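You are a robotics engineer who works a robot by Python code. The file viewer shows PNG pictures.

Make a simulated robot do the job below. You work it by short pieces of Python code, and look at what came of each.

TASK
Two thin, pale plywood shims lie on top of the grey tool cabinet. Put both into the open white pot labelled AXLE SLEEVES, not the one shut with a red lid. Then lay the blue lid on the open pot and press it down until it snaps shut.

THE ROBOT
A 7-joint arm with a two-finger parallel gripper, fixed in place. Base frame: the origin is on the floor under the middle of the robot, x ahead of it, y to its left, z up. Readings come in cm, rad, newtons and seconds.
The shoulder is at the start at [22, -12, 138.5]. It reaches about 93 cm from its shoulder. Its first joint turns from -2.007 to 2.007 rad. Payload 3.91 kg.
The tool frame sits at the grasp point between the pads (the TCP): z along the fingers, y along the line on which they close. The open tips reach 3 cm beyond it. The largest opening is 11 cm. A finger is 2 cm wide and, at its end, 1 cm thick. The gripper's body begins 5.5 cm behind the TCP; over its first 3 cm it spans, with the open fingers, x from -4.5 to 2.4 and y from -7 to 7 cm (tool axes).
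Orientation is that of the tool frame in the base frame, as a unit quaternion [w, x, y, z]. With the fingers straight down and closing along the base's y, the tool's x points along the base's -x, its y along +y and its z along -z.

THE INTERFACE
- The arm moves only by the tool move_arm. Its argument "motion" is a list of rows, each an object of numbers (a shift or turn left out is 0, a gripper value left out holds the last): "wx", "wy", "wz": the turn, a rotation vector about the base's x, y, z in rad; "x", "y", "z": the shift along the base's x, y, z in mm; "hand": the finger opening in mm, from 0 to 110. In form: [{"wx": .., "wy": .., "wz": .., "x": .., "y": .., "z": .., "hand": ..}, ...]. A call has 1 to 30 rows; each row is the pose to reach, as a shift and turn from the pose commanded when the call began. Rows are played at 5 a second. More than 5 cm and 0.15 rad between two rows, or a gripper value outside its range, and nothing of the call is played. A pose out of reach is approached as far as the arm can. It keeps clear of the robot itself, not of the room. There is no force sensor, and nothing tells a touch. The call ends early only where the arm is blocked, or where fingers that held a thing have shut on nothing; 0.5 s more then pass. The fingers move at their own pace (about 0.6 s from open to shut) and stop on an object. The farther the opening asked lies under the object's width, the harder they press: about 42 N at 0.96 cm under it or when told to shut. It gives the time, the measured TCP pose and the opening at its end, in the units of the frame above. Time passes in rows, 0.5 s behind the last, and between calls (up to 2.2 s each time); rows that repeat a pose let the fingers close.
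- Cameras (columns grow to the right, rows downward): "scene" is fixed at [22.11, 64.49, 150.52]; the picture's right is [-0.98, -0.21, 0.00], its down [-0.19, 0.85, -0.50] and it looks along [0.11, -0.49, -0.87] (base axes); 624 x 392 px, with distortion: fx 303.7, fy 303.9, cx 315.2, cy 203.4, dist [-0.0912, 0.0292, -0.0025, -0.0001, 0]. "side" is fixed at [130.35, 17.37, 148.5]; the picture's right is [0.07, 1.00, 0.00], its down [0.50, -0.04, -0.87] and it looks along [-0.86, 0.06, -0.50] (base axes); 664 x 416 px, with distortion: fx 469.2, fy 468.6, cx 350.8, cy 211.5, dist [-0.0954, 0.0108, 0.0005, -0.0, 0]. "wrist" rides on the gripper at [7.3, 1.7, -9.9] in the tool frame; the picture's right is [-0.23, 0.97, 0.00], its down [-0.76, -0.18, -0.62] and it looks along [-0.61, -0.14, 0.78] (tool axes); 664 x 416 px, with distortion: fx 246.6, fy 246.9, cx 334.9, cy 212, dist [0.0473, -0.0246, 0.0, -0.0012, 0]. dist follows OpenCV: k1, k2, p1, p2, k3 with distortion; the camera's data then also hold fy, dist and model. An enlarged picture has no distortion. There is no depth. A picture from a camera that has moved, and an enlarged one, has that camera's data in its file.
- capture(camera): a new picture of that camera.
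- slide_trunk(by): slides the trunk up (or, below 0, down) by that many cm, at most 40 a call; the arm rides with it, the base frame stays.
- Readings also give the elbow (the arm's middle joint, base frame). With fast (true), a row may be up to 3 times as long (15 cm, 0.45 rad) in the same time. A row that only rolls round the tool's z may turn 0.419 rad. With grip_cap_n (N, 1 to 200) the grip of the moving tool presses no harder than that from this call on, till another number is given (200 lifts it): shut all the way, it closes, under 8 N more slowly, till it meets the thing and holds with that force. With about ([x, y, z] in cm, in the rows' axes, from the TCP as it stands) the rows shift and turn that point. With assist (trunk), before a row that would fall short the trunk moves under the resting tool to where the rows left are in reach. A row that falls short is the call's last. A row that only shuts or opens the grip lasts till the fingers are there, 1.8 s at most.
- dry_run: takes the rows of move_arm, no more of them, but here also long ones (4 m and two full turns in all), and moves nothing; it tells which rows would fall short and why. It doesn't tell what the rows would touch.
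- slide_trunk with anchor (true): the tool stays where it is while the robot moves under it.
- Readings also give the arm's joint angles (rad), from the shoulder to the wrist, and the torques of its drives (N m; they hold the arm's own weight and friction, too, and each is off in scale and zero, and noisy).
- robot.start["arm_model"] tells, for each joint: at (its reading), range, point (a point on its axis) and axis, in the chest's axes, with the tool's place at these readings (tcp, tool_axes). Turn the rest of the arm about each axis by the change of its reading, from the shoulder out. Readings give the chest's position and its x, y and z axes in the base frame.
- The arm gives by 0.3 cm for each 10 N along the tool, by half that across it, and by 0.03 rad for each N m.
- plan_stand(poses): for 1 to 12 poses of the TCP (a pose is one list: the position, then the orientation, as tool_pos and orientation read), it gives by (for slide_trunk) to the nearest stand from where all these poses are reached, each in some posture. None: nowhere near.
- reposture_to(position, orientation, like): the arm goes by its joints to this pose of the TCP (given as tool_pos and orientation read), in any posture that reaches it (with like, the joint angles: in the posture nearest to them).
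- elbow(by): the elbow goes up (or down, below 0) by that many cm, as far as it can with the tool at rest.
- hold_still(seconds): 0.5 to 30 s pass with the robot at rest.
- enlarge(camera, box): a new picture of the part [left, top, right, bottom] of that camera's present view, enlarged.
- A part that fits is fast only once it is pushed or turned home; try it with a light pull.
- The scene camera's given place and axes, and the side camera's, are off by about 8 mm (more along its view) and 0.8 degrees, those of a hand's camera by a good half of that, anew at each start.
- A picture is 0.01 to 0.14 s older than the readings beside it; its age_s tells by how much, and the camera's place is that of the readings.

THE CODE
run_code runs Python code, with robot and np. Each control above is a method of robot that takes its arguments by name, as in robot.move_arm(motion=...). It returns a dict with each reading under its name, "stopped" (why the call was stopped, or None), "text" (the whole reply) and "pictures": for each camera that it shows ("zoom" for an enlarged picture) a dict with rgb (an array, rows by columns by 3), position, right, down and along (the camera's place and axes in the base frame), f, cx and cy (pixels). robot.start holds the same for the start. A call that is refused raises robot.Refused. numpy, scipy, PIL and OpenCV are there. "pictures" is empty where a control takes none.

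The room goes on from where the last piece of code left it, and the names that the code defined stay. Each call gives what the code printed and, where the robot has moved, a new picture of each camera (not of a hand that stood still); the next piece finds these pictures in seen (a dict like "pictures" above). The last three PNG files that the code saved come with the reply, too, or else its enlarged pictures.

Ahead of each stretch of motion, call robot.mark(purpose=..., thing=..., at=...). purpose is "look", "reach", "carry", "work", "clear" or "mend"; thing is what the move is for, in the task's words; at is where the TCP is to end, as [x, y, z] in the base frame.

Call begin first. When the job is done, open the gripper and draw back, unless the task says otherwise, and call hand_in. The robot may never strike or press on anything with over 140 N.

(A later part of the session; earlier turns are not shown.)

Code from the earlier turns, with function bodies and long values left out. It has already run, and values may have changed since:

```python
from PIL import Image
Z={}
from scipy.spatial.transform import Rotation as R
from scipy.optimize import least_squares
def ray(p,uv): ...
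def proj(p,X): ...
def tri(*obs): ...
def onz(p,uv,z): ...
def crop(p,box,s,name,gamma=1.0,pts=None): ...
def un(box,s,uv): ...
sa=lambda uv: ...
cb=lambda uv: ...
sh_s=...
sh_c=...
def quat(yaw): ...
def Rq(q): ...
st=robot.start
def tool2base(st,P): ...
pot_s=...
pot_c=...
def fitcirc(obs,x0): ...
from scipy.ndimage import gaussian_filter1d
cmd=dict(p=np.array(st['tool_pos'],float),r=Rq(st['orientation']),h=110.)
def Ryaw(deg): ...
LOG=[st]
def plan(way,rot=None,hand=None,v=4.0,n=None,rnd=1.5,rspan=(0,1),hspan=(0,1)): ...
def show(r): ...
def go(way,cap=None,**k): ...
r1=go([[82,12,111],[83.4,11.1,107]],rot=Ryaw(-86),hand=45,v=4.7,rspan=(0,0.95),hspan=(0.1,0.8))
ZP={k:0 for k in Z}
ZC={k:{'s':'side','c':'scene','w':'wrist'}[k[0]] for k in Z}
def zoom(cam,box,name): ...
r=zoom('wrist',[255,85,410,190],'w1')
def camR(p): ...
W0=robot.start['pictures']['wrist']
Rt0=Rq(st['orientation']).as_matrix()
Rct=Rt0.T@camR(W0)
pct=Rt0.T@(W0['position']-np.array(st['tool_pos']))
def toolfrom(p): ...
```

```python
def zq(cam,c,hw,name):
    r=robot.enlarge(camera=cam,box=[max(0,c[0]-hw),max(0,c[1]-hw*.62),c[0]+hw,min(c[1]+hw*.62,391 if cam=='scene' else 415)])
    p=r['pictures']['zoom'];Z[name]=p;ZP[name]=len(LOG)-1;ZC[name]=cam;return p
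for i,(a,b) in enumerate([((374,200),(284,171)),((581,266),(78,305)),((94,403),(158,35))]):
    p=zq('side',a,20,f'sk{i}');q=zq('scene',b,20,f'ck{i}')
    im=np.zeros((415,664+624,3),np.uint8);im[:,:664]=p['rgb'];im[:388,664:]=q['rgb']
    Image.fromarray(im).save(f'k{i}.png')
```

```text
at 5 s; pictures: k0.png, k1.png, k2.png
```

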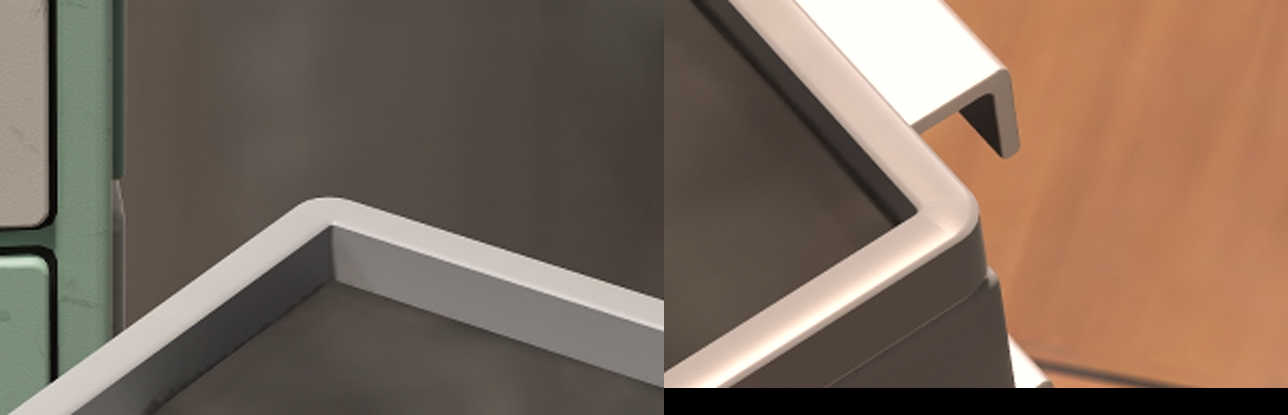

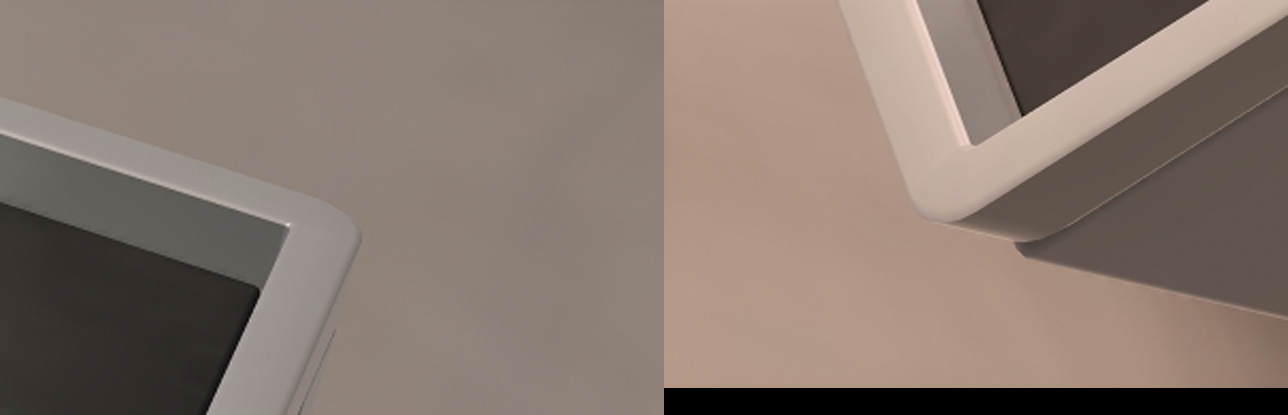

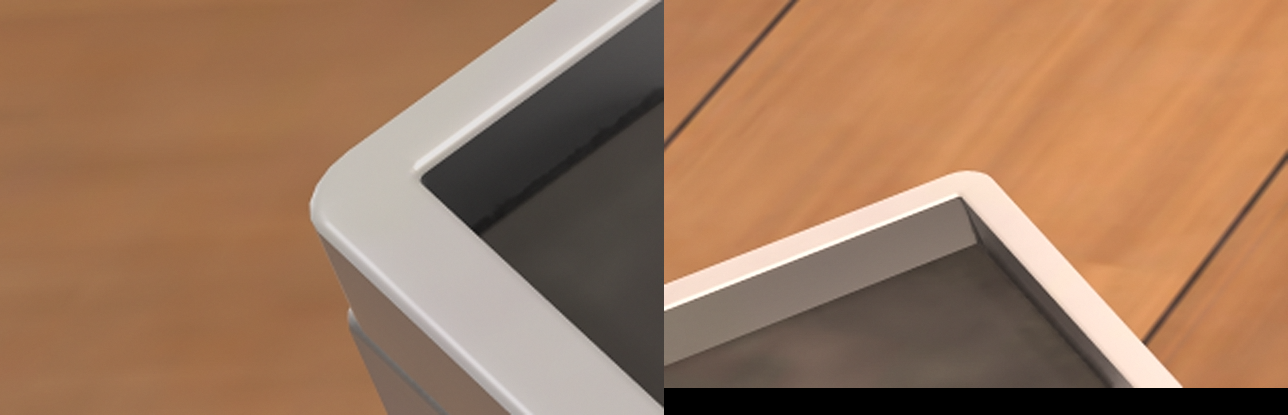

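```python
POSE={0:(np.array(st['tool_pos']),Rt0,11.0),1:(*toolfrom(Z['w1']),4.45)}
FO=[('w_f1',1,-1,un((320,40),5,(347,127))),('w_f1',-1,-1,un((320,40),5,(559,510))),
('w_f2',1,1,un((90,30),5,(177,147))),('w_f2',-1,1,un((90,30),5,(180,668))),
('s_grip',-1,-1,un((100,270),2.5,(168,264))),('s_grip',-1,1,un((100,270),2.5,(895,247))),('s_grip',1,1,un((100,270),2.5,(855,215))),
('w1',1,-1,un((100,200),2.5,(142,242))),('w1',1,1,un((100,200),2.5,(922,69))),
('c1',1,1,un((130,80),5,(279,367))),('c1',-1,1,un((130,80),5,(401,212)))]
wa=lambda uv:un((220,30),4,uv)
sh_w=dict(A=wa((301,894)),B=wa((100,107)),C=wa((530,79)),D=wa((685,621)),a=wa((231,882)),d=wa((697,704)),C0=wa((531,47)),B0=wa((113,75)))
WO=[('s_shim',k,v) for k,v in sh_s.items()]+[('c_shim',k,v) for k,v in sh_c.items()]+[('w1',k,v) for k,v in sh_w.items()]
WO+=[('sk0','K0',(332,226)),('ck0','K0',(255,211)),('sk1','K1',(289,226)),('ck1','K1',(308,148)),('sk2','K2',(418,176)),('ck2','K2',(296,196))]
CO=[]  # (pic, circle name, pts)
V=dict(side=np.zeros(6),scene=np.zeros(6),wrist=np.zeros(6),zt=[96.8],th=[.3],zk=[97.6],fw=[1.0,0.03],
 A=[82.5,9.],B=[82.3,13.2],C=[84.4,13.],D=[84.8,10.2],a=[82.1,9.],d=[84.8,9.6],B0=[82.3,13.2],C0=[84.4,13.],K0=[38,30.],K1=[65,64.],K2=[89,-13.])
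def wp(V,k):
    zt,th=V['zt'][0],V['th'][0]
    if k in('A','B','C','D'): return np.r_[V[k],zt+2*th]
    if k in('a','d'): return np.r_[V[k],zt+th]
    if k in('a0','d0'): return np.r_[V[k[0]],zt]
    if k in('B0','C0'): return np.r_[V[k],zt]
    if k[0]=='K': return np.r_[V[k],V['zk'][0]]
    return np.array(V[k])
def tpose(V,i):
    p,Rt,o=POSE[i];e=V.get(f'e{i}',np.zeros(7))
    return p+e[:3],R.from_rotvec(e[3:6]).as_matrix()@Rt,o+e[6]
def cal(name,V_=None):
    Vv=V if V_ is None else V_
    p=dict(Z[name]);c=ZC[name];e=Vv[c]
    if c=='wrist':
        t,Rt,_=tpose(Vv,ZP[name]);Rc=Rt@Rct;pos=t+Rt@pct
    else: Rc=camR(p);pos=p['position']
    p['position']=pos+Rc@e[:3];Rn=Rc@R.from_rotvec(e[3:]).as_matrix()
    p['right'],p['down'],p['along']=Rn.T;return p
def rays(p,pts):
    pts=np.asarray(pts,float)
    if 'dist' in p: return np.array([ray(p,u)[1] for u in pts])
    return np.outer((pts[:,0]-p['cx'])/p['f'],p['right'])+np.outer((pts[:,1]-p['cy'])/p['f'],p['down'])+p['along']
def onzs(p,pts,z):
    d=rays(p,pts);return p['position']+d*((z-p['position'][2])/d[:,2])[:,None]
def BA(verbose=True):
    global V
    for i in POSE: V.setdefault(f'e{i}',np.zeros(7))
    ks=list(V);ix=np.cumsum([0]+[len(V[k]) for k in ks])
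    unp=lambda x:{k:x[ix[i]:ix[i+1]] for i,k in enumerate(ks)}
    def res(x,pr=False):
        W=unp(x);r=[];cs={}
        def cam(n):
            if n not in cs: cs[n]=cal(n,W)
            return cs[n]
        for c,s in(('side',1),('scene',1),('wrist',.6)): r+=list(W[c]/(s*np.array([.5,.5,.8,.009,.009,.009])))
        for i in POSE: r+=list(W[f'e{i}']/np.array([.05]*3+[.002]*3+[.04]))
        r+=[(W['fw'][0]-1)/.05,(W['fw'][1]-.03)/.05]
        for n,sx,sy,uv in FO:
            t,Rt,o=tpose(W,ZP[n]);e=proj(cam(n),t+Rt@np.array([sx*W['fw'][0],sy*(o/2+W['fw'][1]),3]))[0]-uv;r+=list(e/1.0)
            if pr and np.abs(e).max()>1.2: print(n,sx,sy,e)
        for n,k,uv in WO:
            e=proj(cam(n),wp(W,k))[0]-uv;r+=list(e/(3 if k[0]=='K' else 1))
            if pr and np.abs(e).max()>1.2: print(n,k,e)
        for n,k,pts in CO:
            c=W[k];P=onzs(cam(n),pts,c[2]);e=np.hypot(P[:,0]-c[0],P[:,1]-c[1])-c[3];r+=list(e/0.02*np.sqrt(8/len(pts)))
            if pr: print(n,k,len(pts),'%.3f %.3f'%(e.mean(),e.std()))
        return np.array(r)
    s=least_squares(res,np.concatenate([np.array(V[k],float) for k in ks]),x_scale='jac',loss='soft_l1',f_scale=2)
    V=unp(s.x);sd=unp(np.sqrt(np.diag(np.linalg.inv(s.jac.T@s.jac))));res(s.x,True)
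    print('cost',s.cost)
    for k in ks:
        if verbose is True or k in verbose: print(k,V[k],'+-',sd[k])
BA()
```

```text
sk0 K0 [ 0.581 -1.337]
cost 11.973723413672626
side [ 0.303  0.645  0.726  0.001 -0.01   0.003] +- [0.178 0.21  0.234 0.002 0.002 0.001]
scene [ 0.103 -0.321  1.239 -0.009 -0.001  0.002] +- [0.283 0.181 0.282 0.002 0.004 0.002]
wrist [ 0.208  0.326  0.364 -0.01  -0.003  0.005] +- [0.063 0.072 0.058 0.005 0.004 0.002]
zt [95.822] +- [0.081]
th [0.293] +- [0.007]
zk [96.71] +- [0.084]
fw [0.969 0.057] +- [0.009 0.02 ]
A [82.109  8.762] +- [0.061 0.075]
B [81.899 12.991] +- [0.059 0.065]
C [84.023 12.782] +- [0.06  0.066]
D [84.428  9.964] +- [0.062 0.072]
a [81.704  8.765] +- [0.06  0.075]
d [84.43   9.369] +- [0.062 0.074]
B0 [81.926 12.983] +- [0.06  0.068]
C0 [84.017 12.782] +- [0.061 0.067]
K0 [37.58  28.718] +- [0.146 0.072]
K1 [65.535 63.234] +- [0.106 0.153]
K2 [ 89.21  -13.159] +- [0.085 0.167]
e0 [ 0.007  0.016  0.004  0.     0.    -0.     0.027] +- [0.05  0.05  0.049 0.002 0.002 0.002 0.033]
e1 [-0.008 -0.014  0.004 -0.001  0.001  0.001 -0.018] +- [0.05  0.05  0.049 0.002 0.002 0.002 0.032]
at 5 s; pictures: none, as the robot has not moved
```

```python
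robot.mark(purpose='reach',thing='plywood shims',at=[83.05,11.3,98.95])
r=go([[83.13,11.3,98.93]],v=2.0)
```

```text
2 t 7.0 stopped None cmd [83.13 11.3  98.93] pos [82.96, 11.03, 98.99] q [-0.002, 0.68, 0.733, -0.001] open 4.39 
  q [-0.379, 1.417, -0.037, 0.93, 0.056, 0.796, 1.831] 
  tau [0.95, -27.37, -1.27, -4.93, 0.12, -0.43, -0.05] chest [22.21, -0.05, 138.38]
at 7 s; pictures: scene, wrist, side
```

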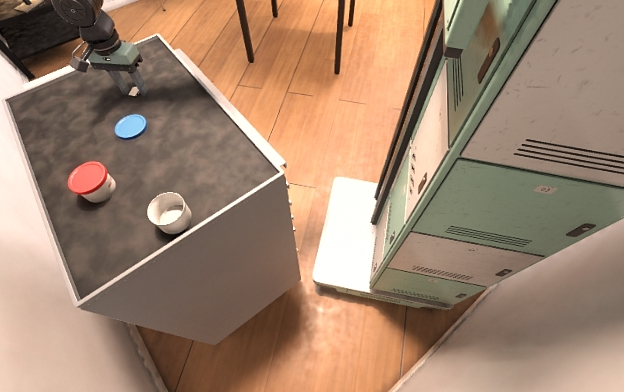

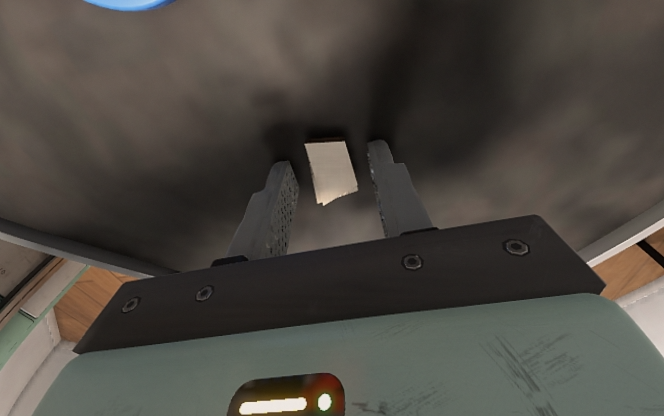

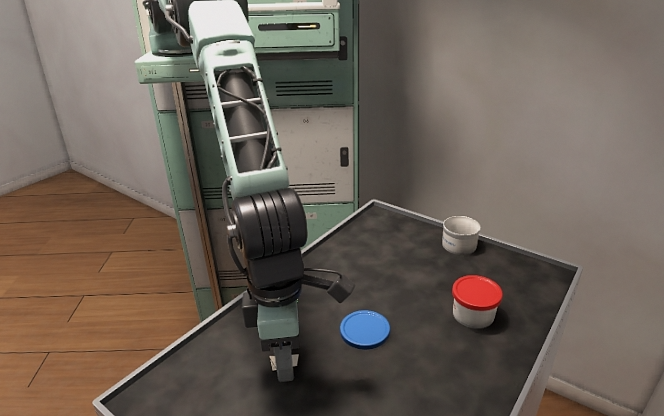

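```python
zoom('wrist',[255,115,410,220],'w2');zoom('side',[250,338,320,385],'s2');zoom('scene',[108,72,164,108],'c2')
print(toolfrom(Z['w2']))
```

```text
w2 [ 84.15  18.55 108.96] 982.1 None None None None
s2 [130.35  17.37 148.5 ] 3954.1 None None None None
c2 [ 22.11  64.49 150.52] 2974.2 None None None None
(array([82.921, 11.086, 98.942]), array([[-0.071,  0.998, -0.002],
       [ 0.998,  0.071,  0.001],
       [ 0.001, -0.002, -1.   ]]))
at 7 s; pictures: w2.png, s2.png, c2.png
```

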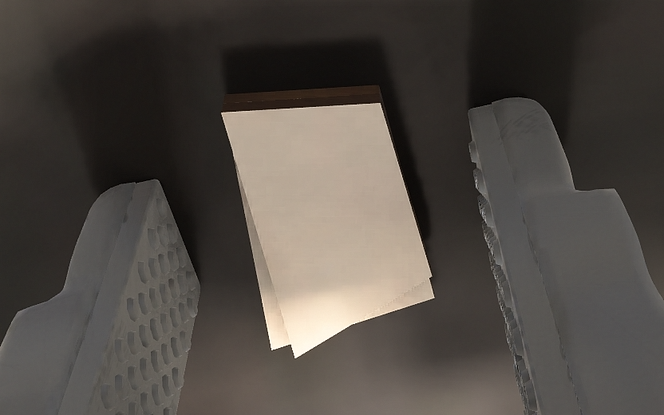

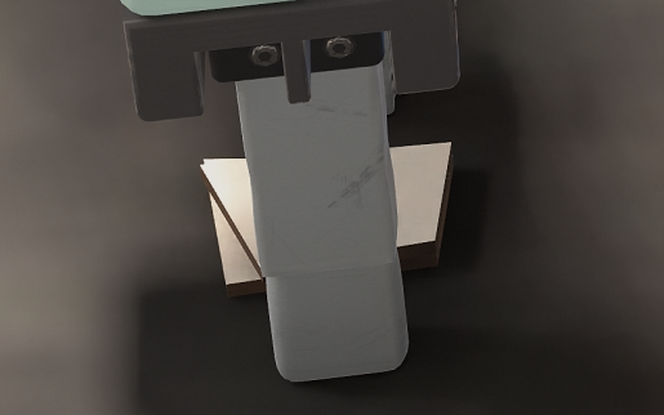

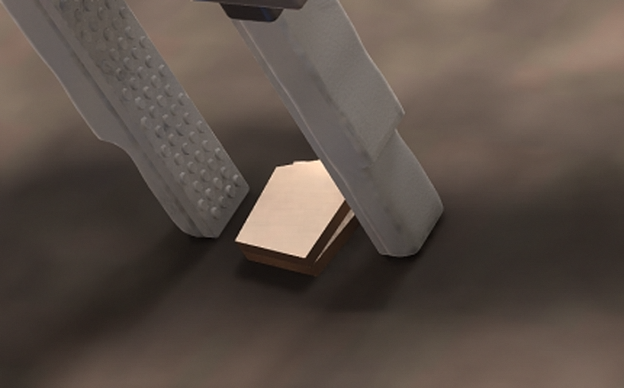

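```python
POSE[2]=(*toolfrom(Z['w2']),4.41)
FO+=[('w2',1,-1,(158,179)),('w2',-1,-1,(200.5,286)),('w2',1,1,(468,110)),('c2',1,1,(216.5,238)),('c2',-1,1,(249.5,188))]
WO+=[('w2',k,v) for k,v in dict(A=(295.5,359),B=(221,112.5),C=(380.5,103),D=(431.5,277),a=(272,350.5),d=(434.5,297.5),C0=(379,84.5)).items()]
BA()
t,Rt,o=tpose(V,2)
for k in ['A','B','C','D','a','d','B0','C0']: print(k,Rt.T@(wp(V,k)-t))
crop(Z['c2'],(160,140,400,290),4,'b',0.6)
```

```text
cost 15.50875168495141
side [ 0.22   0.621  0.846  0.001 -0.009  0.003] +- [0.163 0.195 0.178 0.002 0.002 0.001]
scene [-0.005 -0.361  1.308 -0.009 -0.     0.002] +- [0.268 0.162 0.229 0.002 0.003 0.001]
wrist [ 0.228  0.309  0.353 -0.011 -0.004  0.005] +- [0.053 0.062 0.048 0.004 0.003 0.002]
zt [95.879] +- [0.048]
th [0.295] +- [0.007]
zk [96.77] +- [0.056]
fw [0.966 0.059] +- [0.007 0.016]
A [82.061  8.75 ] +- [0.043 0.046]
B [81.861 12.972] +- [0.042 0.041]
C [83.976 12.763] +- [0.042 0.042]
D [84.371  9.949] +- [0.043 0.044]
a [81.659  8.755] +- [0.043 0.046]
d [84.375  9.358] +- [0.043 0.045]
B0 [81.883 12.965] +- [0.044 0.044]
C0 [83.971 12.766] +- [0.042 0.042]
K0 [37.632 28.715] +- [0.12  0.067]
K1 [65.565 63.143] +- [0.091 0.122]
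K2 [ 89.13  -13.134] +- [0.065 0.117]
e0 [ 0.007  0.016 -0.     0.     0.    -0.     0.027] +- [0.05  0.05  0.048 0.002 0.002 0.002 0.029]
e1 [-0.042 -0.036  0.029 -0.001  0.001  0.001 -0.019] +- [0.042 0.043 0.039 0.002 0.002 0.002 0.028]
e2 [ 0.032  0.021 -0.02  -0.    -0.     0.     0.002] +- [0.042 0.041 0.042 0.002 0.002 0.002 0.027]
A [-2.291 -1.053  2.452]
B [ 1.934 -0.953  2.458]
C [1.576 1.142 2.454]
D [-1.26   1.337  2.45 ]
a [-2.258 -1.453  2.748]
d [-1.85   1.299  2.744]
B0 [ 1.925 -0.93   3.047]
C0 [1.578 1.139 3.043]
at 7 s; pictures: b.png
```

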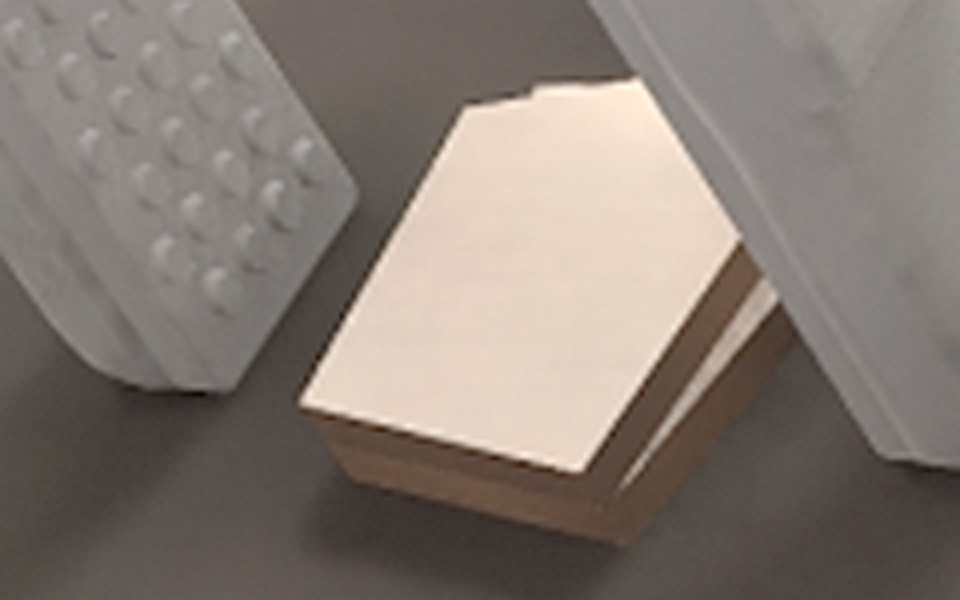

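```python
def grip(hs,cap=None):
    r=robot.move_arm(motion=[dict(hand=float(h)) for h in hs],**({} if cap is None else dict(grip_cap_n=cap)))
    cmd['h']=float(hs[-1]);show(r);return r
r=grip([28,14])
zoom('wrist',[255,115,410,220],'w3');zoom('scene',[108,72,164,108],'c3')
```

```text
3 t 8.0 stopped None cmd [83.13 11.3  98.93] pos [82.95, 11.05, 98.99] q [-0.002, 0.681, 0.733, -0.002] open 2.4 
  q [-0.379, 1.417, -0.038, 0.929, 0.056, 0.798, 1.831] 
  tau [0.68, -27.38, -1.3, -5.07, 0.1, -0.1, 0.1] chest [22.22, -0.05, 138.37]
w3 [ 84.16  18.56 108.96] 982.1 None None None None
c3 [ 22.11  64.49 150.52] 2974.2 None None None None
at 8 s; pictures: scene, wrist, side, w3.png, c3.png
```

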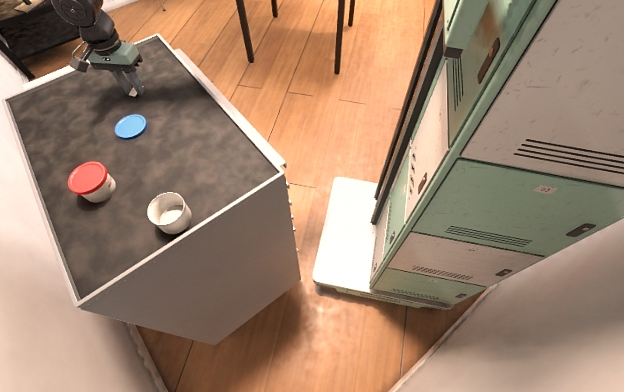

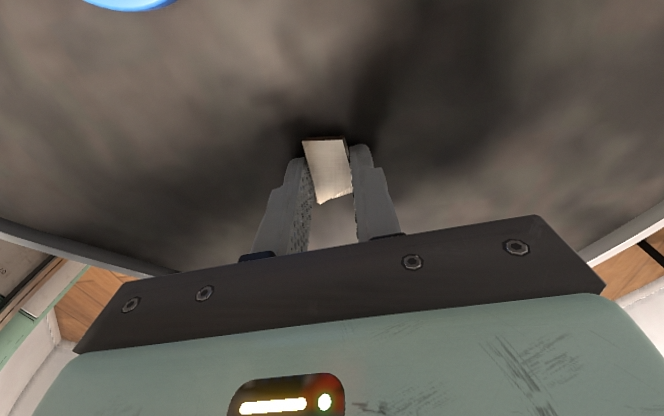

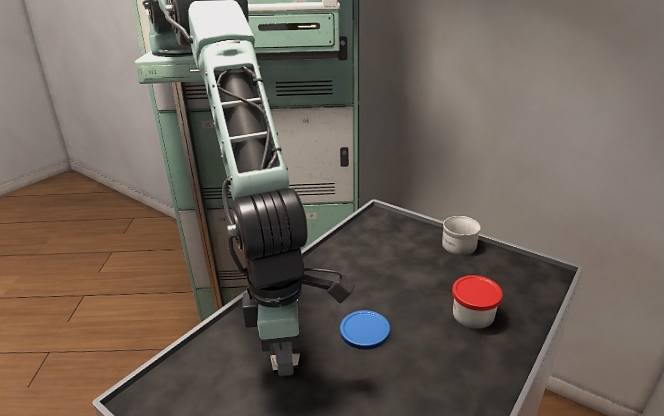

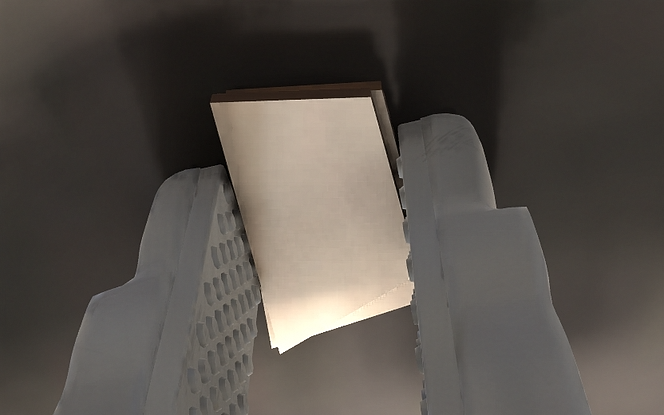

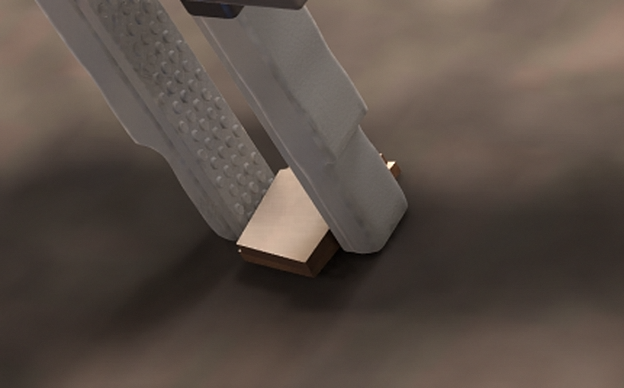

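```python
from scipy.ndimage import map_coordinates
def circ(c,ang): 
    a=np.radians(np.asarray(ang,float));return np.stack([c[0]+c[3]*np.cos(a),c[1]+c[3]*np.sin(a),np.full(len(a),c[2])],1)
def overlay(name,cs,out,s=2,gamma=1.,pts=None):
    p=cal(name);P=[proj(p,circ(c,np.arange(0,360,6))) for c in cs]
    if pts is not None: P.append(np.asarray(pts))
    crop(p,(0,0,p['rgb'].shape[1],p['rgb'].shape[0]),s,out,gamma,np.vstack(P) if P else None)
c,sd=fitcirc([(cal('s_pot'),pot_s),(cal('c_pot'),pot_c)],[55,44,101,4]);print(c,sd)
for n,pp in(('s_pot',pot_s),('c_pot',pot_c)):
    P=onzs(cal(n),pp,c[2]);print(np.hypot(P[:,0]-c[0],P[:,1]-c[1]))
potc=c
overlay('s_pot',[c],'a');overlay('c_pot',[c],'b')
```

```text
[ 55.387  43.618 100.567   3.485] 0.028271687080609294
[3.504 3.488 3.522 3.471 3.501 3.427 3.43  3.471 3.542 3.508 3.481 3.461
 3.429 3.454]
[3.482 3.46  3.476 3.526 3.502 3.481 3.498 3.485 3.48  3.509 3.483 3.488
 3.5   3.523]
at 8 s; pictures: a.png, b.png
```

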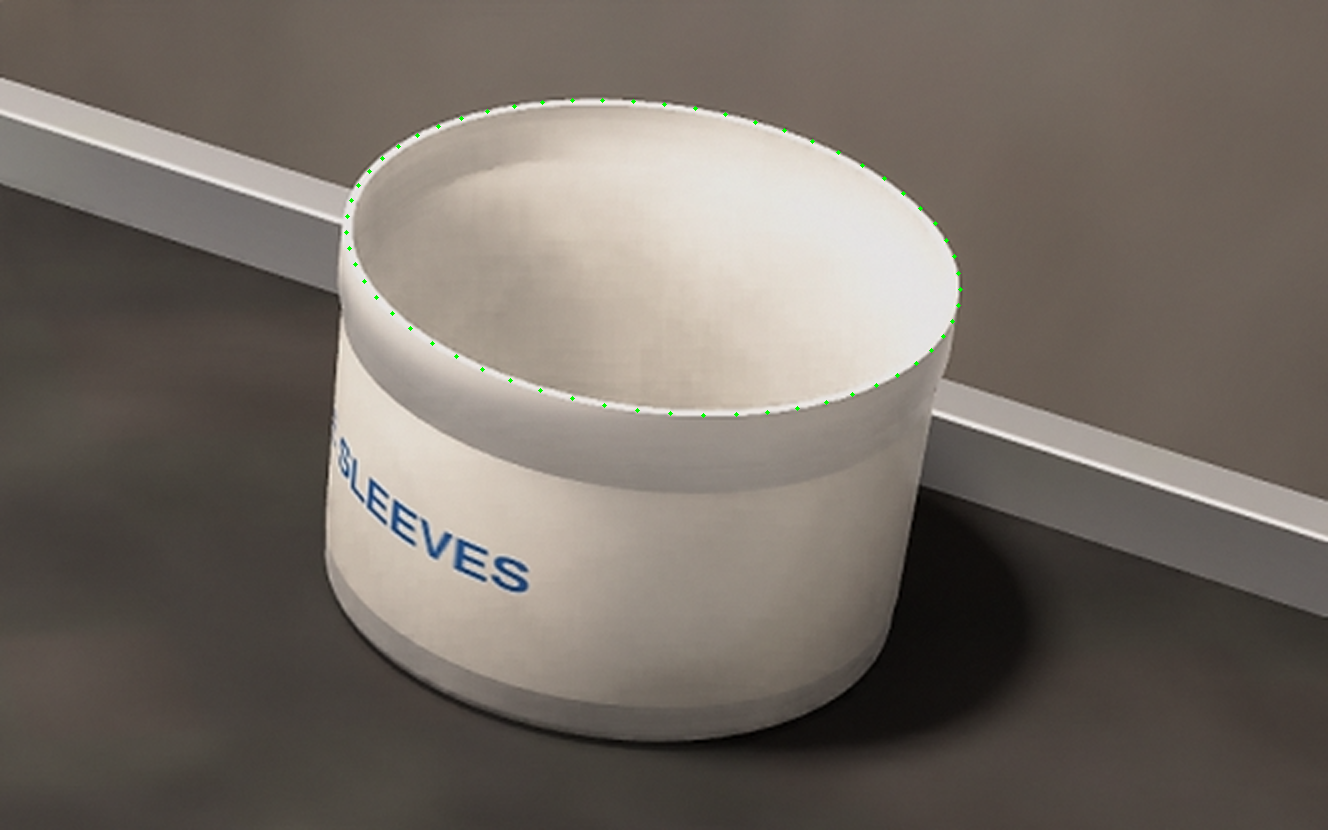

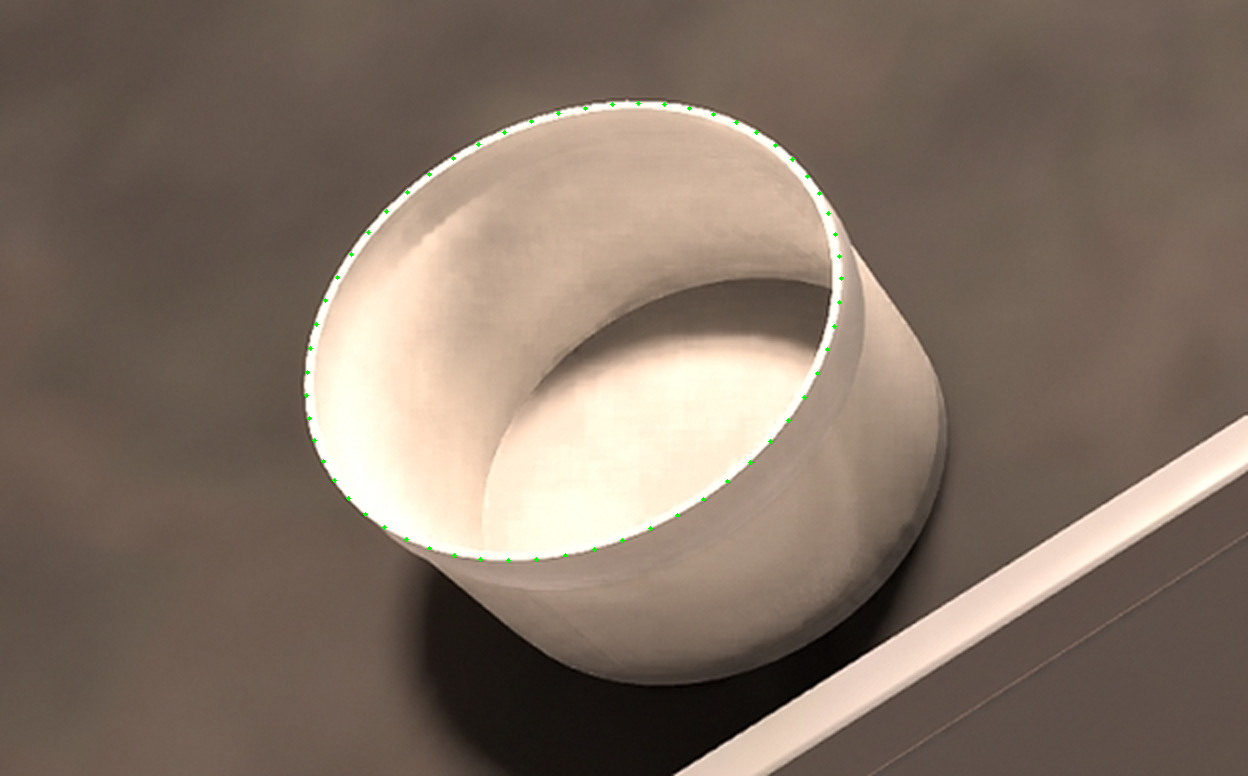

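```python
robot.mark(purpose='carry',thing='plywood shims',at=[55.4,43.6,99.8])
r=go([[82.6,12,106],[69,28,108.5],[55.5,43.75,106.5]],rot=Ryaw(-42),v=3.6,rnd=2.0,rspan=(0.1,0.95))
```

```text
4 t 12.8 stopped None cmd [ 55.5   43.75 106.5 ] pos [55.23, 43.72, 106.74] q [0.002, 0.359, 0.934, 0.002] open 2.4 
  q [-0.998, 1.236, 0.072, 1.079, -0.094, 0.826, 1.819] 
  tau [1.46, -27.82, 0.06, -5.1, 0.03, -0.19, 0.05] chest [22.1, -0.0, 138.34]
at 13 s; pictures: scene, wrist, side
```

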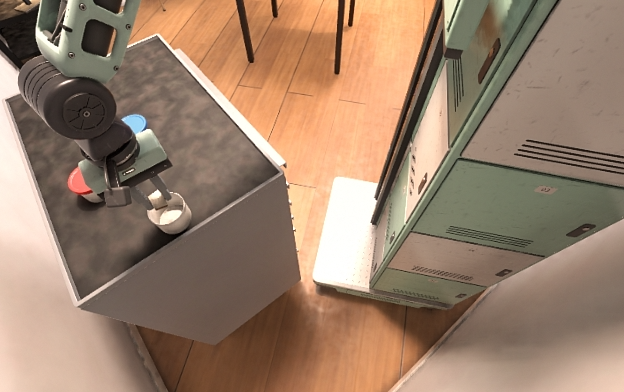

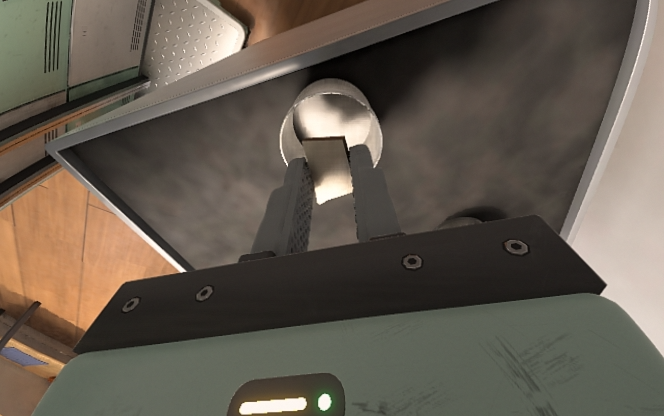

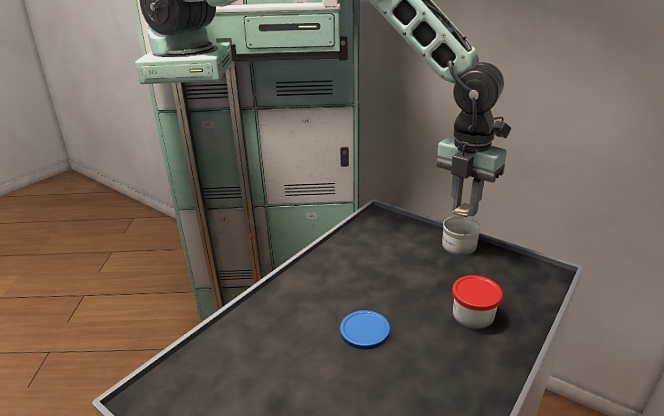

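```python
zoom('wrist',[235,70,425,190],'w4');zoom('side',[420,185,505,245],'s4');zoom('scene',[130,180,210,238],'c4')
POSE[4]=(*toolfrom(Z['w4']),2.4);print(POSE[4])
overlay('w4',[potc],'a');overlay('s4',[],'b');overlay('c4',[],'c')
```

```text
w4 [ 50.98  49.82 116.64] 865.8 None None None None
s4 [130.35  17.37 148.5 ] 3206.4 None None None None
c4 [ 22.11  64.49 150.52] 1968.1 None None None None
(array([ 55.316,  43.607, 106.631]), array([[-0.741,  0.671,  0.003],
       [ 0.671,  0.741,  0.002],
       [-0.001,  0.004, -1.   ]]), 2.4)
at 13 s; pictures: a.png, b.png, c.png
```

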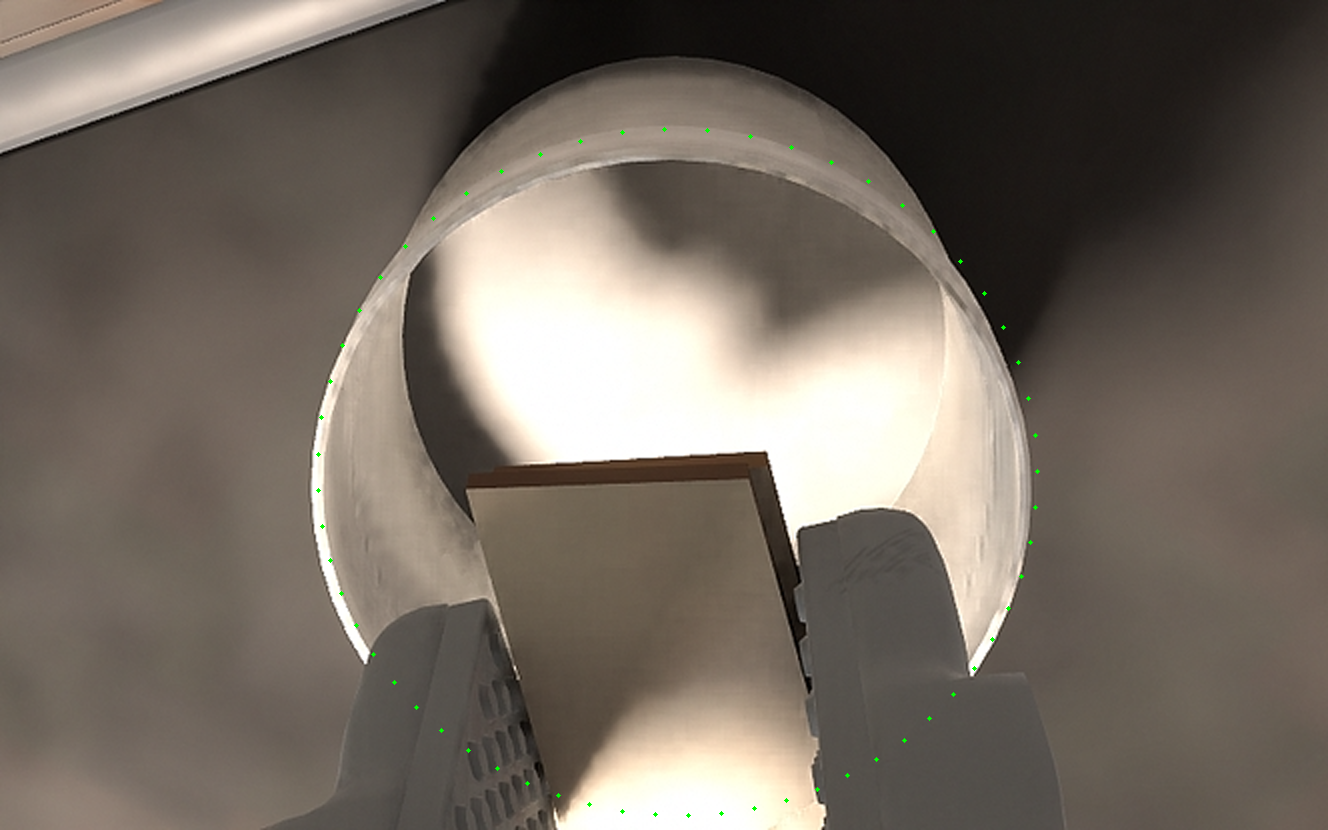

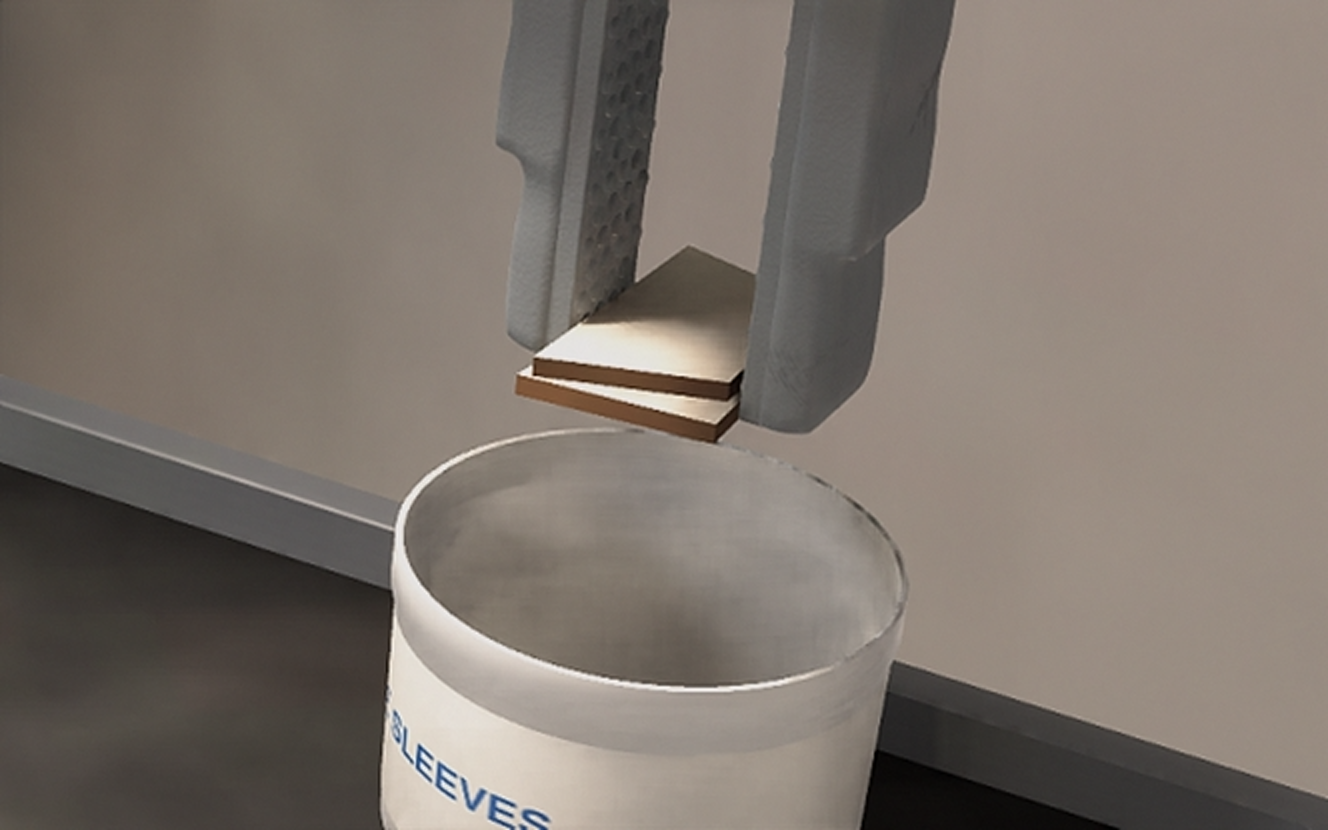

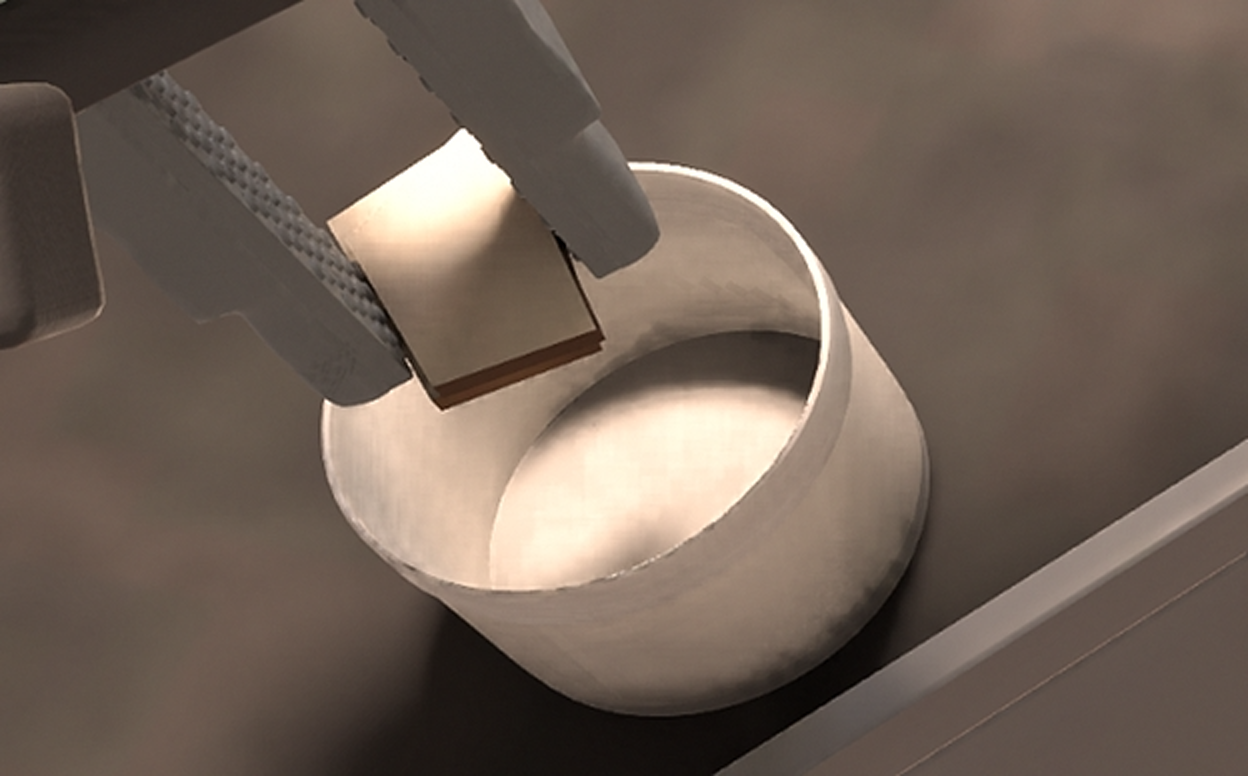

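```python
def edges(name,c,angs,sign,w=5,chan=None,minq=2,sig=0.8):
    # strongest step along the outward normal of the projected circle; sign +1: brighter outward
    p=cal(name);im=p['rgb'].astype(float);g=im.mean(2) if chan is None else im@np.array(chan,float)
    out=[]
    for a in angs:
        u=proj(p,circ(c,[a,a+1]));t=u[1]-u[0];n=np.array([t[1],-t[0]]);n/=np.linalg.norm(n)
        if n@(u[0]-proj(p,c[:3])[0])<0:n=-n
        t/=np.linalg.norm(t);s=np.arange(-w-3,w+3.01,.1)
        q=u[0]+np.outer(s,n)
        if q.min()<2 or q[:,0].max()>g.shape[1]-3 or q[:,1].max()>g.shape[0]-3: continue
        pr=np.mean([map_coordinates(g,[(q+k*t)[:,1],(q+k*t)[:,0]],order=1) for k in(-2,-1,0,1,2)],0)
        d=gaussian_filter1d(pr,sig*10,order=1)*10;d=np.abs(d) if sign==0 else d*sign
        d[np.abs(s)>w]=-1;i=d.argmax()
        if d[i]>minq and abs(s[i])<w-.15: out.append(q[i])
    return np.array(out)
h=lambda L:[un((0,0),2,u) for u in L]
FO+=[('s4',-1,1,h([(741,420)])[0]),('c4',1,1,h([(413,377)])[0]),('c4',1,-1,h([(599,279)])[0]),('w4',1,1,h([(796,530)])[0]),('w4',1,-1,h([(488,597)])[0])]
V['rin']=np.r_[potc[:3],3.42];V['rout']=np.r_[potc[:3],3.53];V['flo']=np.r_[potc[:2],96.1,3.3]
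CO=[('w4','rin',h([(412,270),(470,217),(560,175),(670,160),(780,178),(870,222),(935,277),(325,480),(334,560),(355,625),(1018,480),(1008,570),(978,650)])),
('c_pot','rin',h([(316,380),(340,280),(430,180),(530,125),(640,108),(760,140),(832,260),(815,365),(750,458),(650,524),(510,552),(400,530)])),
('s_pot','rin',h([(353,228),(400,152),(480,117),(600,104),(700,113),(560,392),(700,411),(800,404),(900,370),(420,327)]))]
BA(['rin','zt'])
c=V['rin'];co=np.r_[c[:3],c[3]+.11]
E={}
for n in('w4','c_pot','s_pot'):
    E[n]=edges(n,c,np.arange(0,360,4),0,w=2.2,minq=4)
    overlay(n,[],'o_'+n,pts=E[n])
```

```text
Traceback (most recent call last):
  File "code20", line 23, in <module>
    BA(['rin','zt'])
    ~~^^^^^^^^^^^^^^
  File "code12", line 64, in BA
    V=unp(s.x);sd=unp(np.sqrt(np.diag(np.linalg.inv(s.jac.T@s.jac))));res(s.x,True)
                                      ~~~~~~~~~~~~~^^^^^^^^^^^^^^^
numpy.linalg.LinAlgError: Singular matrix
at 13 s; pictures: none, as the robot has not moved
```

```python
V.pop('rout');V['flo']=np.r_[potc[:2],96.1,3.3]
CO+=[('w4','flo',h([(406,290),(403,340),(412,410),(440,480),(944,320),(938,410),(903,500)])),
('c_pot','flo',h([(540,383),(600,326),(680,290),(765,278),(825,286),(483,520)]))]
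BA(['rin','zt','flo','wrist','e4'])
c=V['rin']
E={}
for n in('w4','c_pot','s_pot'):
    E[n]=edges(n,c,np.arange(0,360,4),0,w=2.2,minq=4)
    overlay(n,[],'o_'+n,pts=E[n])
```

```text
w_f2 1 1 [0.2   1.215]
w4 rin 13 -0.007 0.011
c_pot rin 12 0.002 0.023
s_pot rin 10 0.005 0.014
w4 flo 7 0.005 0.019
c_pot flo 6 -0.001 0.019
cost 34.24901357669914
wrist [ 0.267  0.36   0.332 -0.008 -0.006  0.004] +- [0.047 0.048 0.037 0.003 0.003 0.002]
zt [95.913] +- [0.038]
rin [ 55.433  43.558 100.594   3.396] +- [0.043 0.044 0.034 0.007]
flo [55.419 43.562 96.168  3.192] +- [0.062 0.056 0.105 0.02 ]
e4 [ 0.022  0.084  0.005  0.001  0.001 -0.     0.02 ] +- [0.043 0.045 0.034 0.002 0.002 0.002 0.026]
at 13 s; pictures: o_w4.png, o_c_pot.png, o_s_pot.png
```

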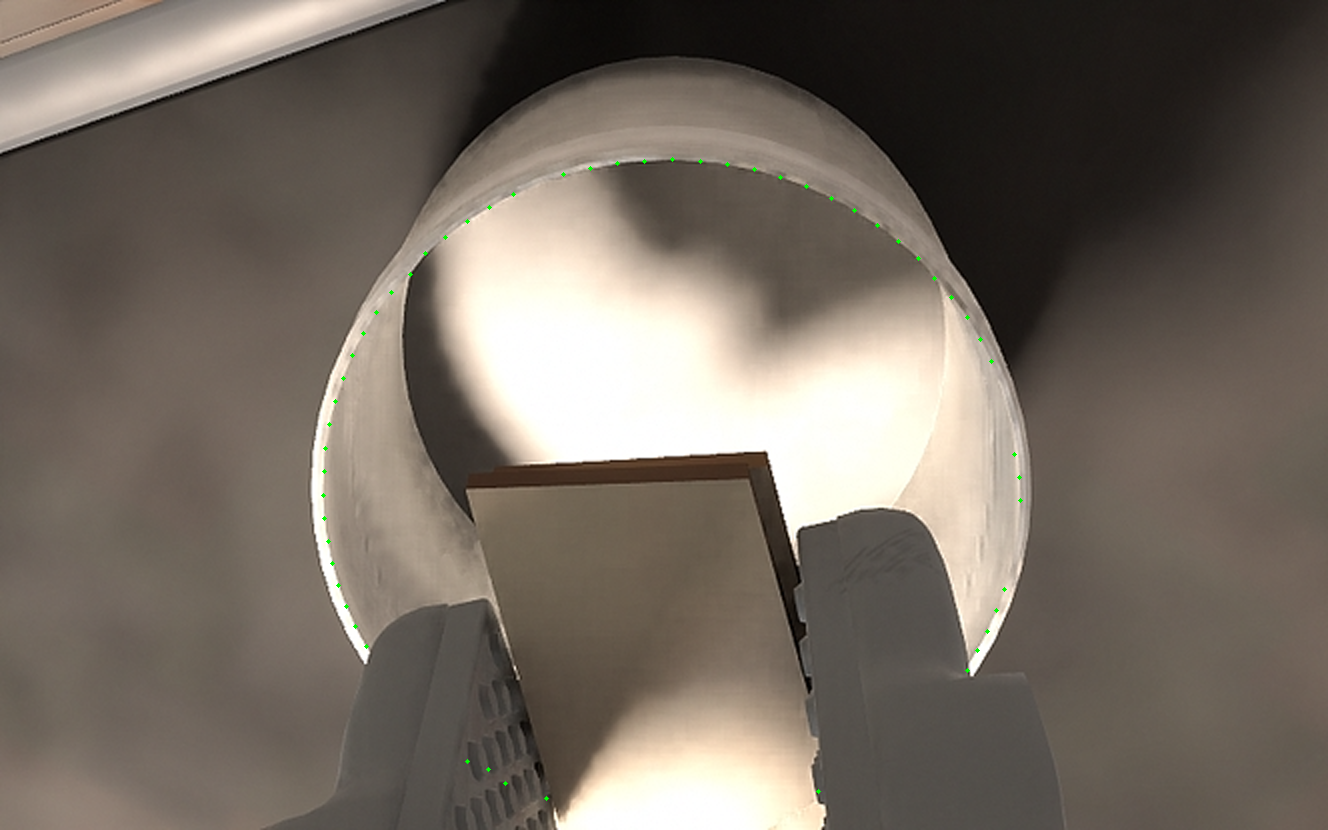

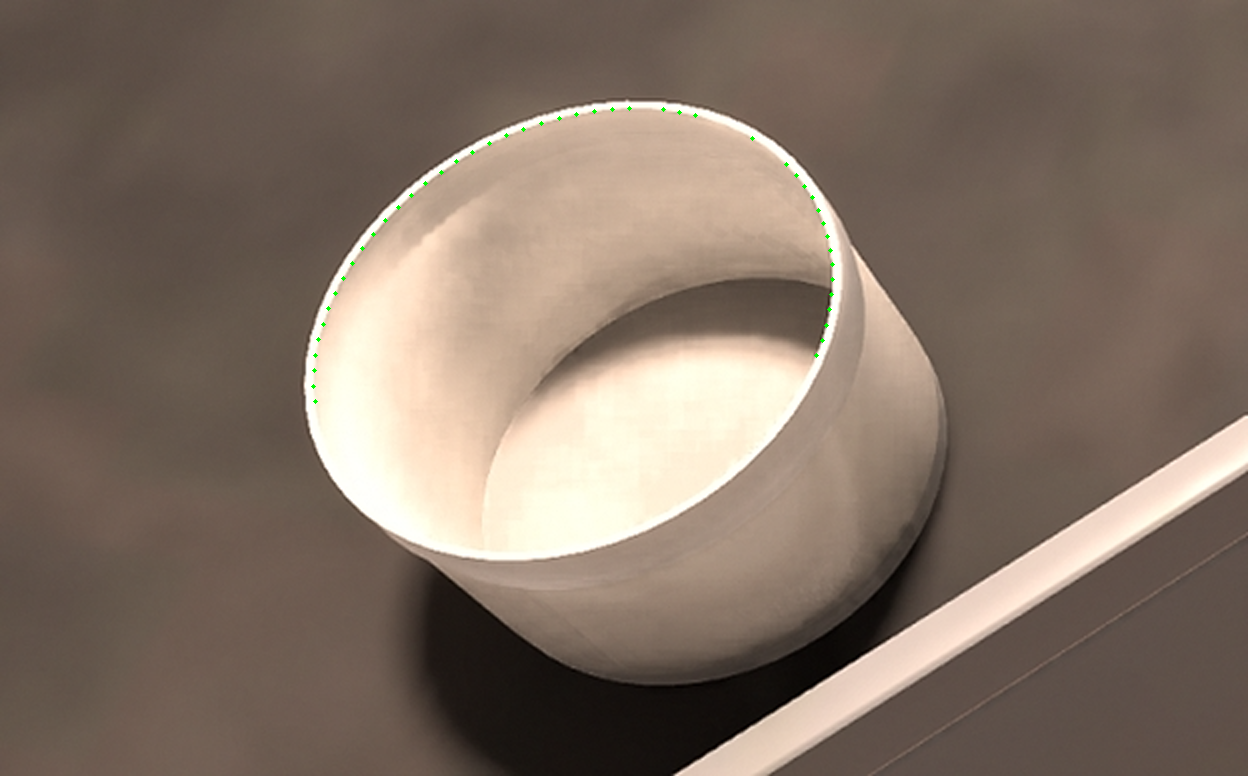

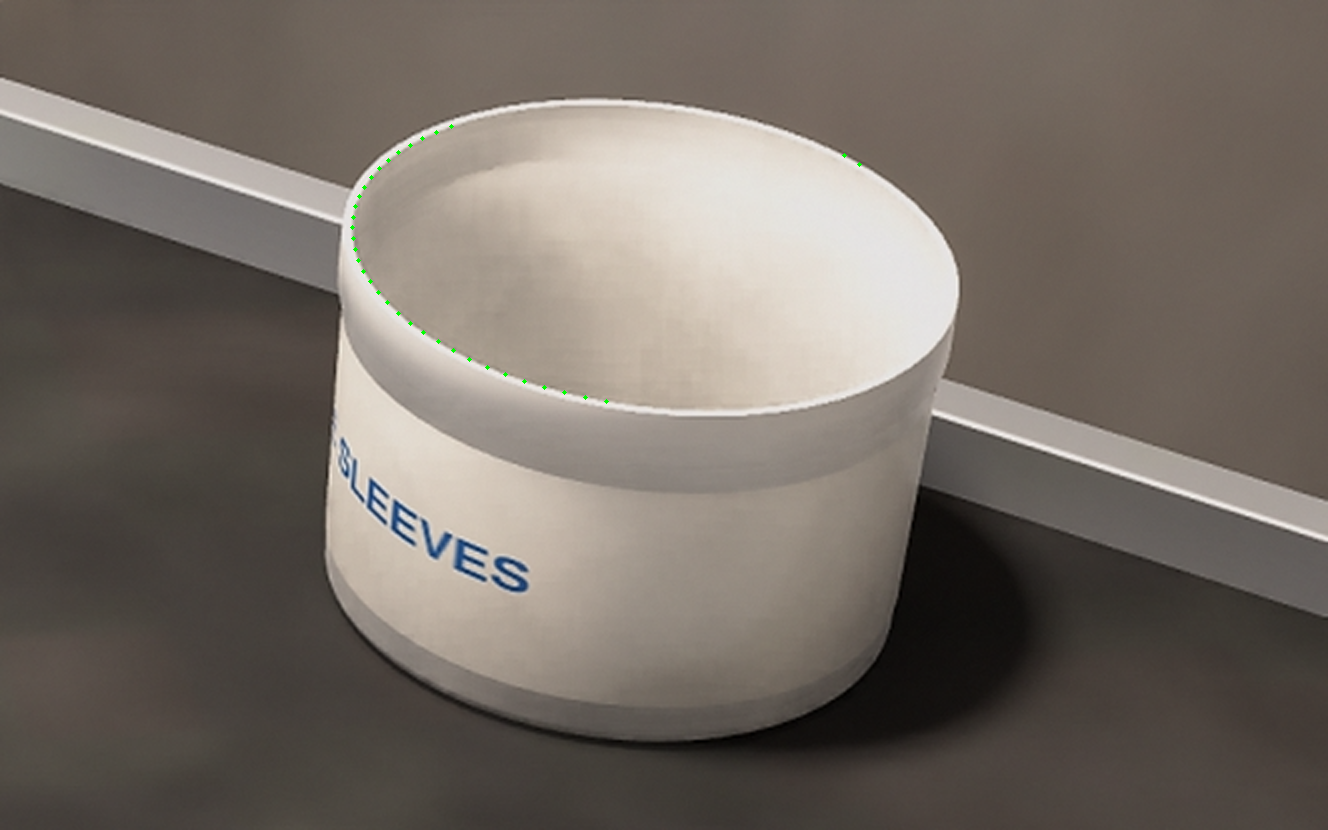

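```python
robot.mark(purpose='carry',thing='plywood shims',at=[55.43,43.56,99.4])
r=go([[55.6,43.72,99.38]],v=2.0)
if r['stopped'] is None and np.hypot(r['tool_pos'][0]-55.43,r['tool_pos'][1]-43.56)<0.25:
    r=grip([30])
zoom('wrist',[215,90,445,235],'w6');zoom('scene',[130,180,210,238],'c6')
print(toolfrom(Z['w6']))
# lid, from the first enlargements
lid_s=[(173,205),(190,152),(250,102),(332,88),(410,102),(470,148),(490,205)]
lid_c=[(168,228),(200,165),(260,125),(340,110),(400,127),(428,172)]
print(fitcirc([(cal('s_lid'),lid_s),(cal('c_lid'),lid_c)],[77,23,97,3.3]))
lc=fitcirc([(cal('s_lid'),lid_s),(cal('c_lid'),lid_c)],[77,23,97,3.3])[0]
overlay('s_lid',[lc,np.r_[lc[:2],95.9,3.85]],'a')
```

```text
5 t 14.1 stopped None cmd [55.6  43.72 99.38] pos [55.36, 43.72, 99.42] q [0.002, 0.359, 0.934, 0.002] open 2.4 
  q [-1.005, 1.393, 0.061, 0.969, -0.089, 0.778, 1.812] 
  tau [0.58, -27.61, 0.06, -5.79, 0.02, -0.32, 0.1] chest [22.1, -0.0, 138.34]
6 t 14.9 stopped None cmd [55.6  43.72 99.38] pos [55.36, 43.72, 99.43] q [0.001, 0.359, 0.934, 0.002] open 2.87 
  q [-1.005, 1.393, 0.061, 0.967, -0.089, 0.78, 1.81] 
  tau [0.71, -28.18, -0.45, -5.54, 0.02, -0.19, -0.06] chest [22.1, -0.0, 138.34]
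w6 [ 51.03  49.88 109.48] 712.8 None None None None
c6 [ 22.11  64.49 150.52] 1968.1 None None None None
(array([55.344, 43.639, 99.479]), array([[-0.74 ,  0.672,  0.002],
       [ 0.672,  0.74 ,  0.   ],
       [-0.002,  0.002, -1.   ]]))
(array([77.239, 22.948, 96.814,  3.293]), np.float64(0.021281436388794785))
at 15 s; pictures: scene, wrist, side, w6.png, c6.png, a.png
```

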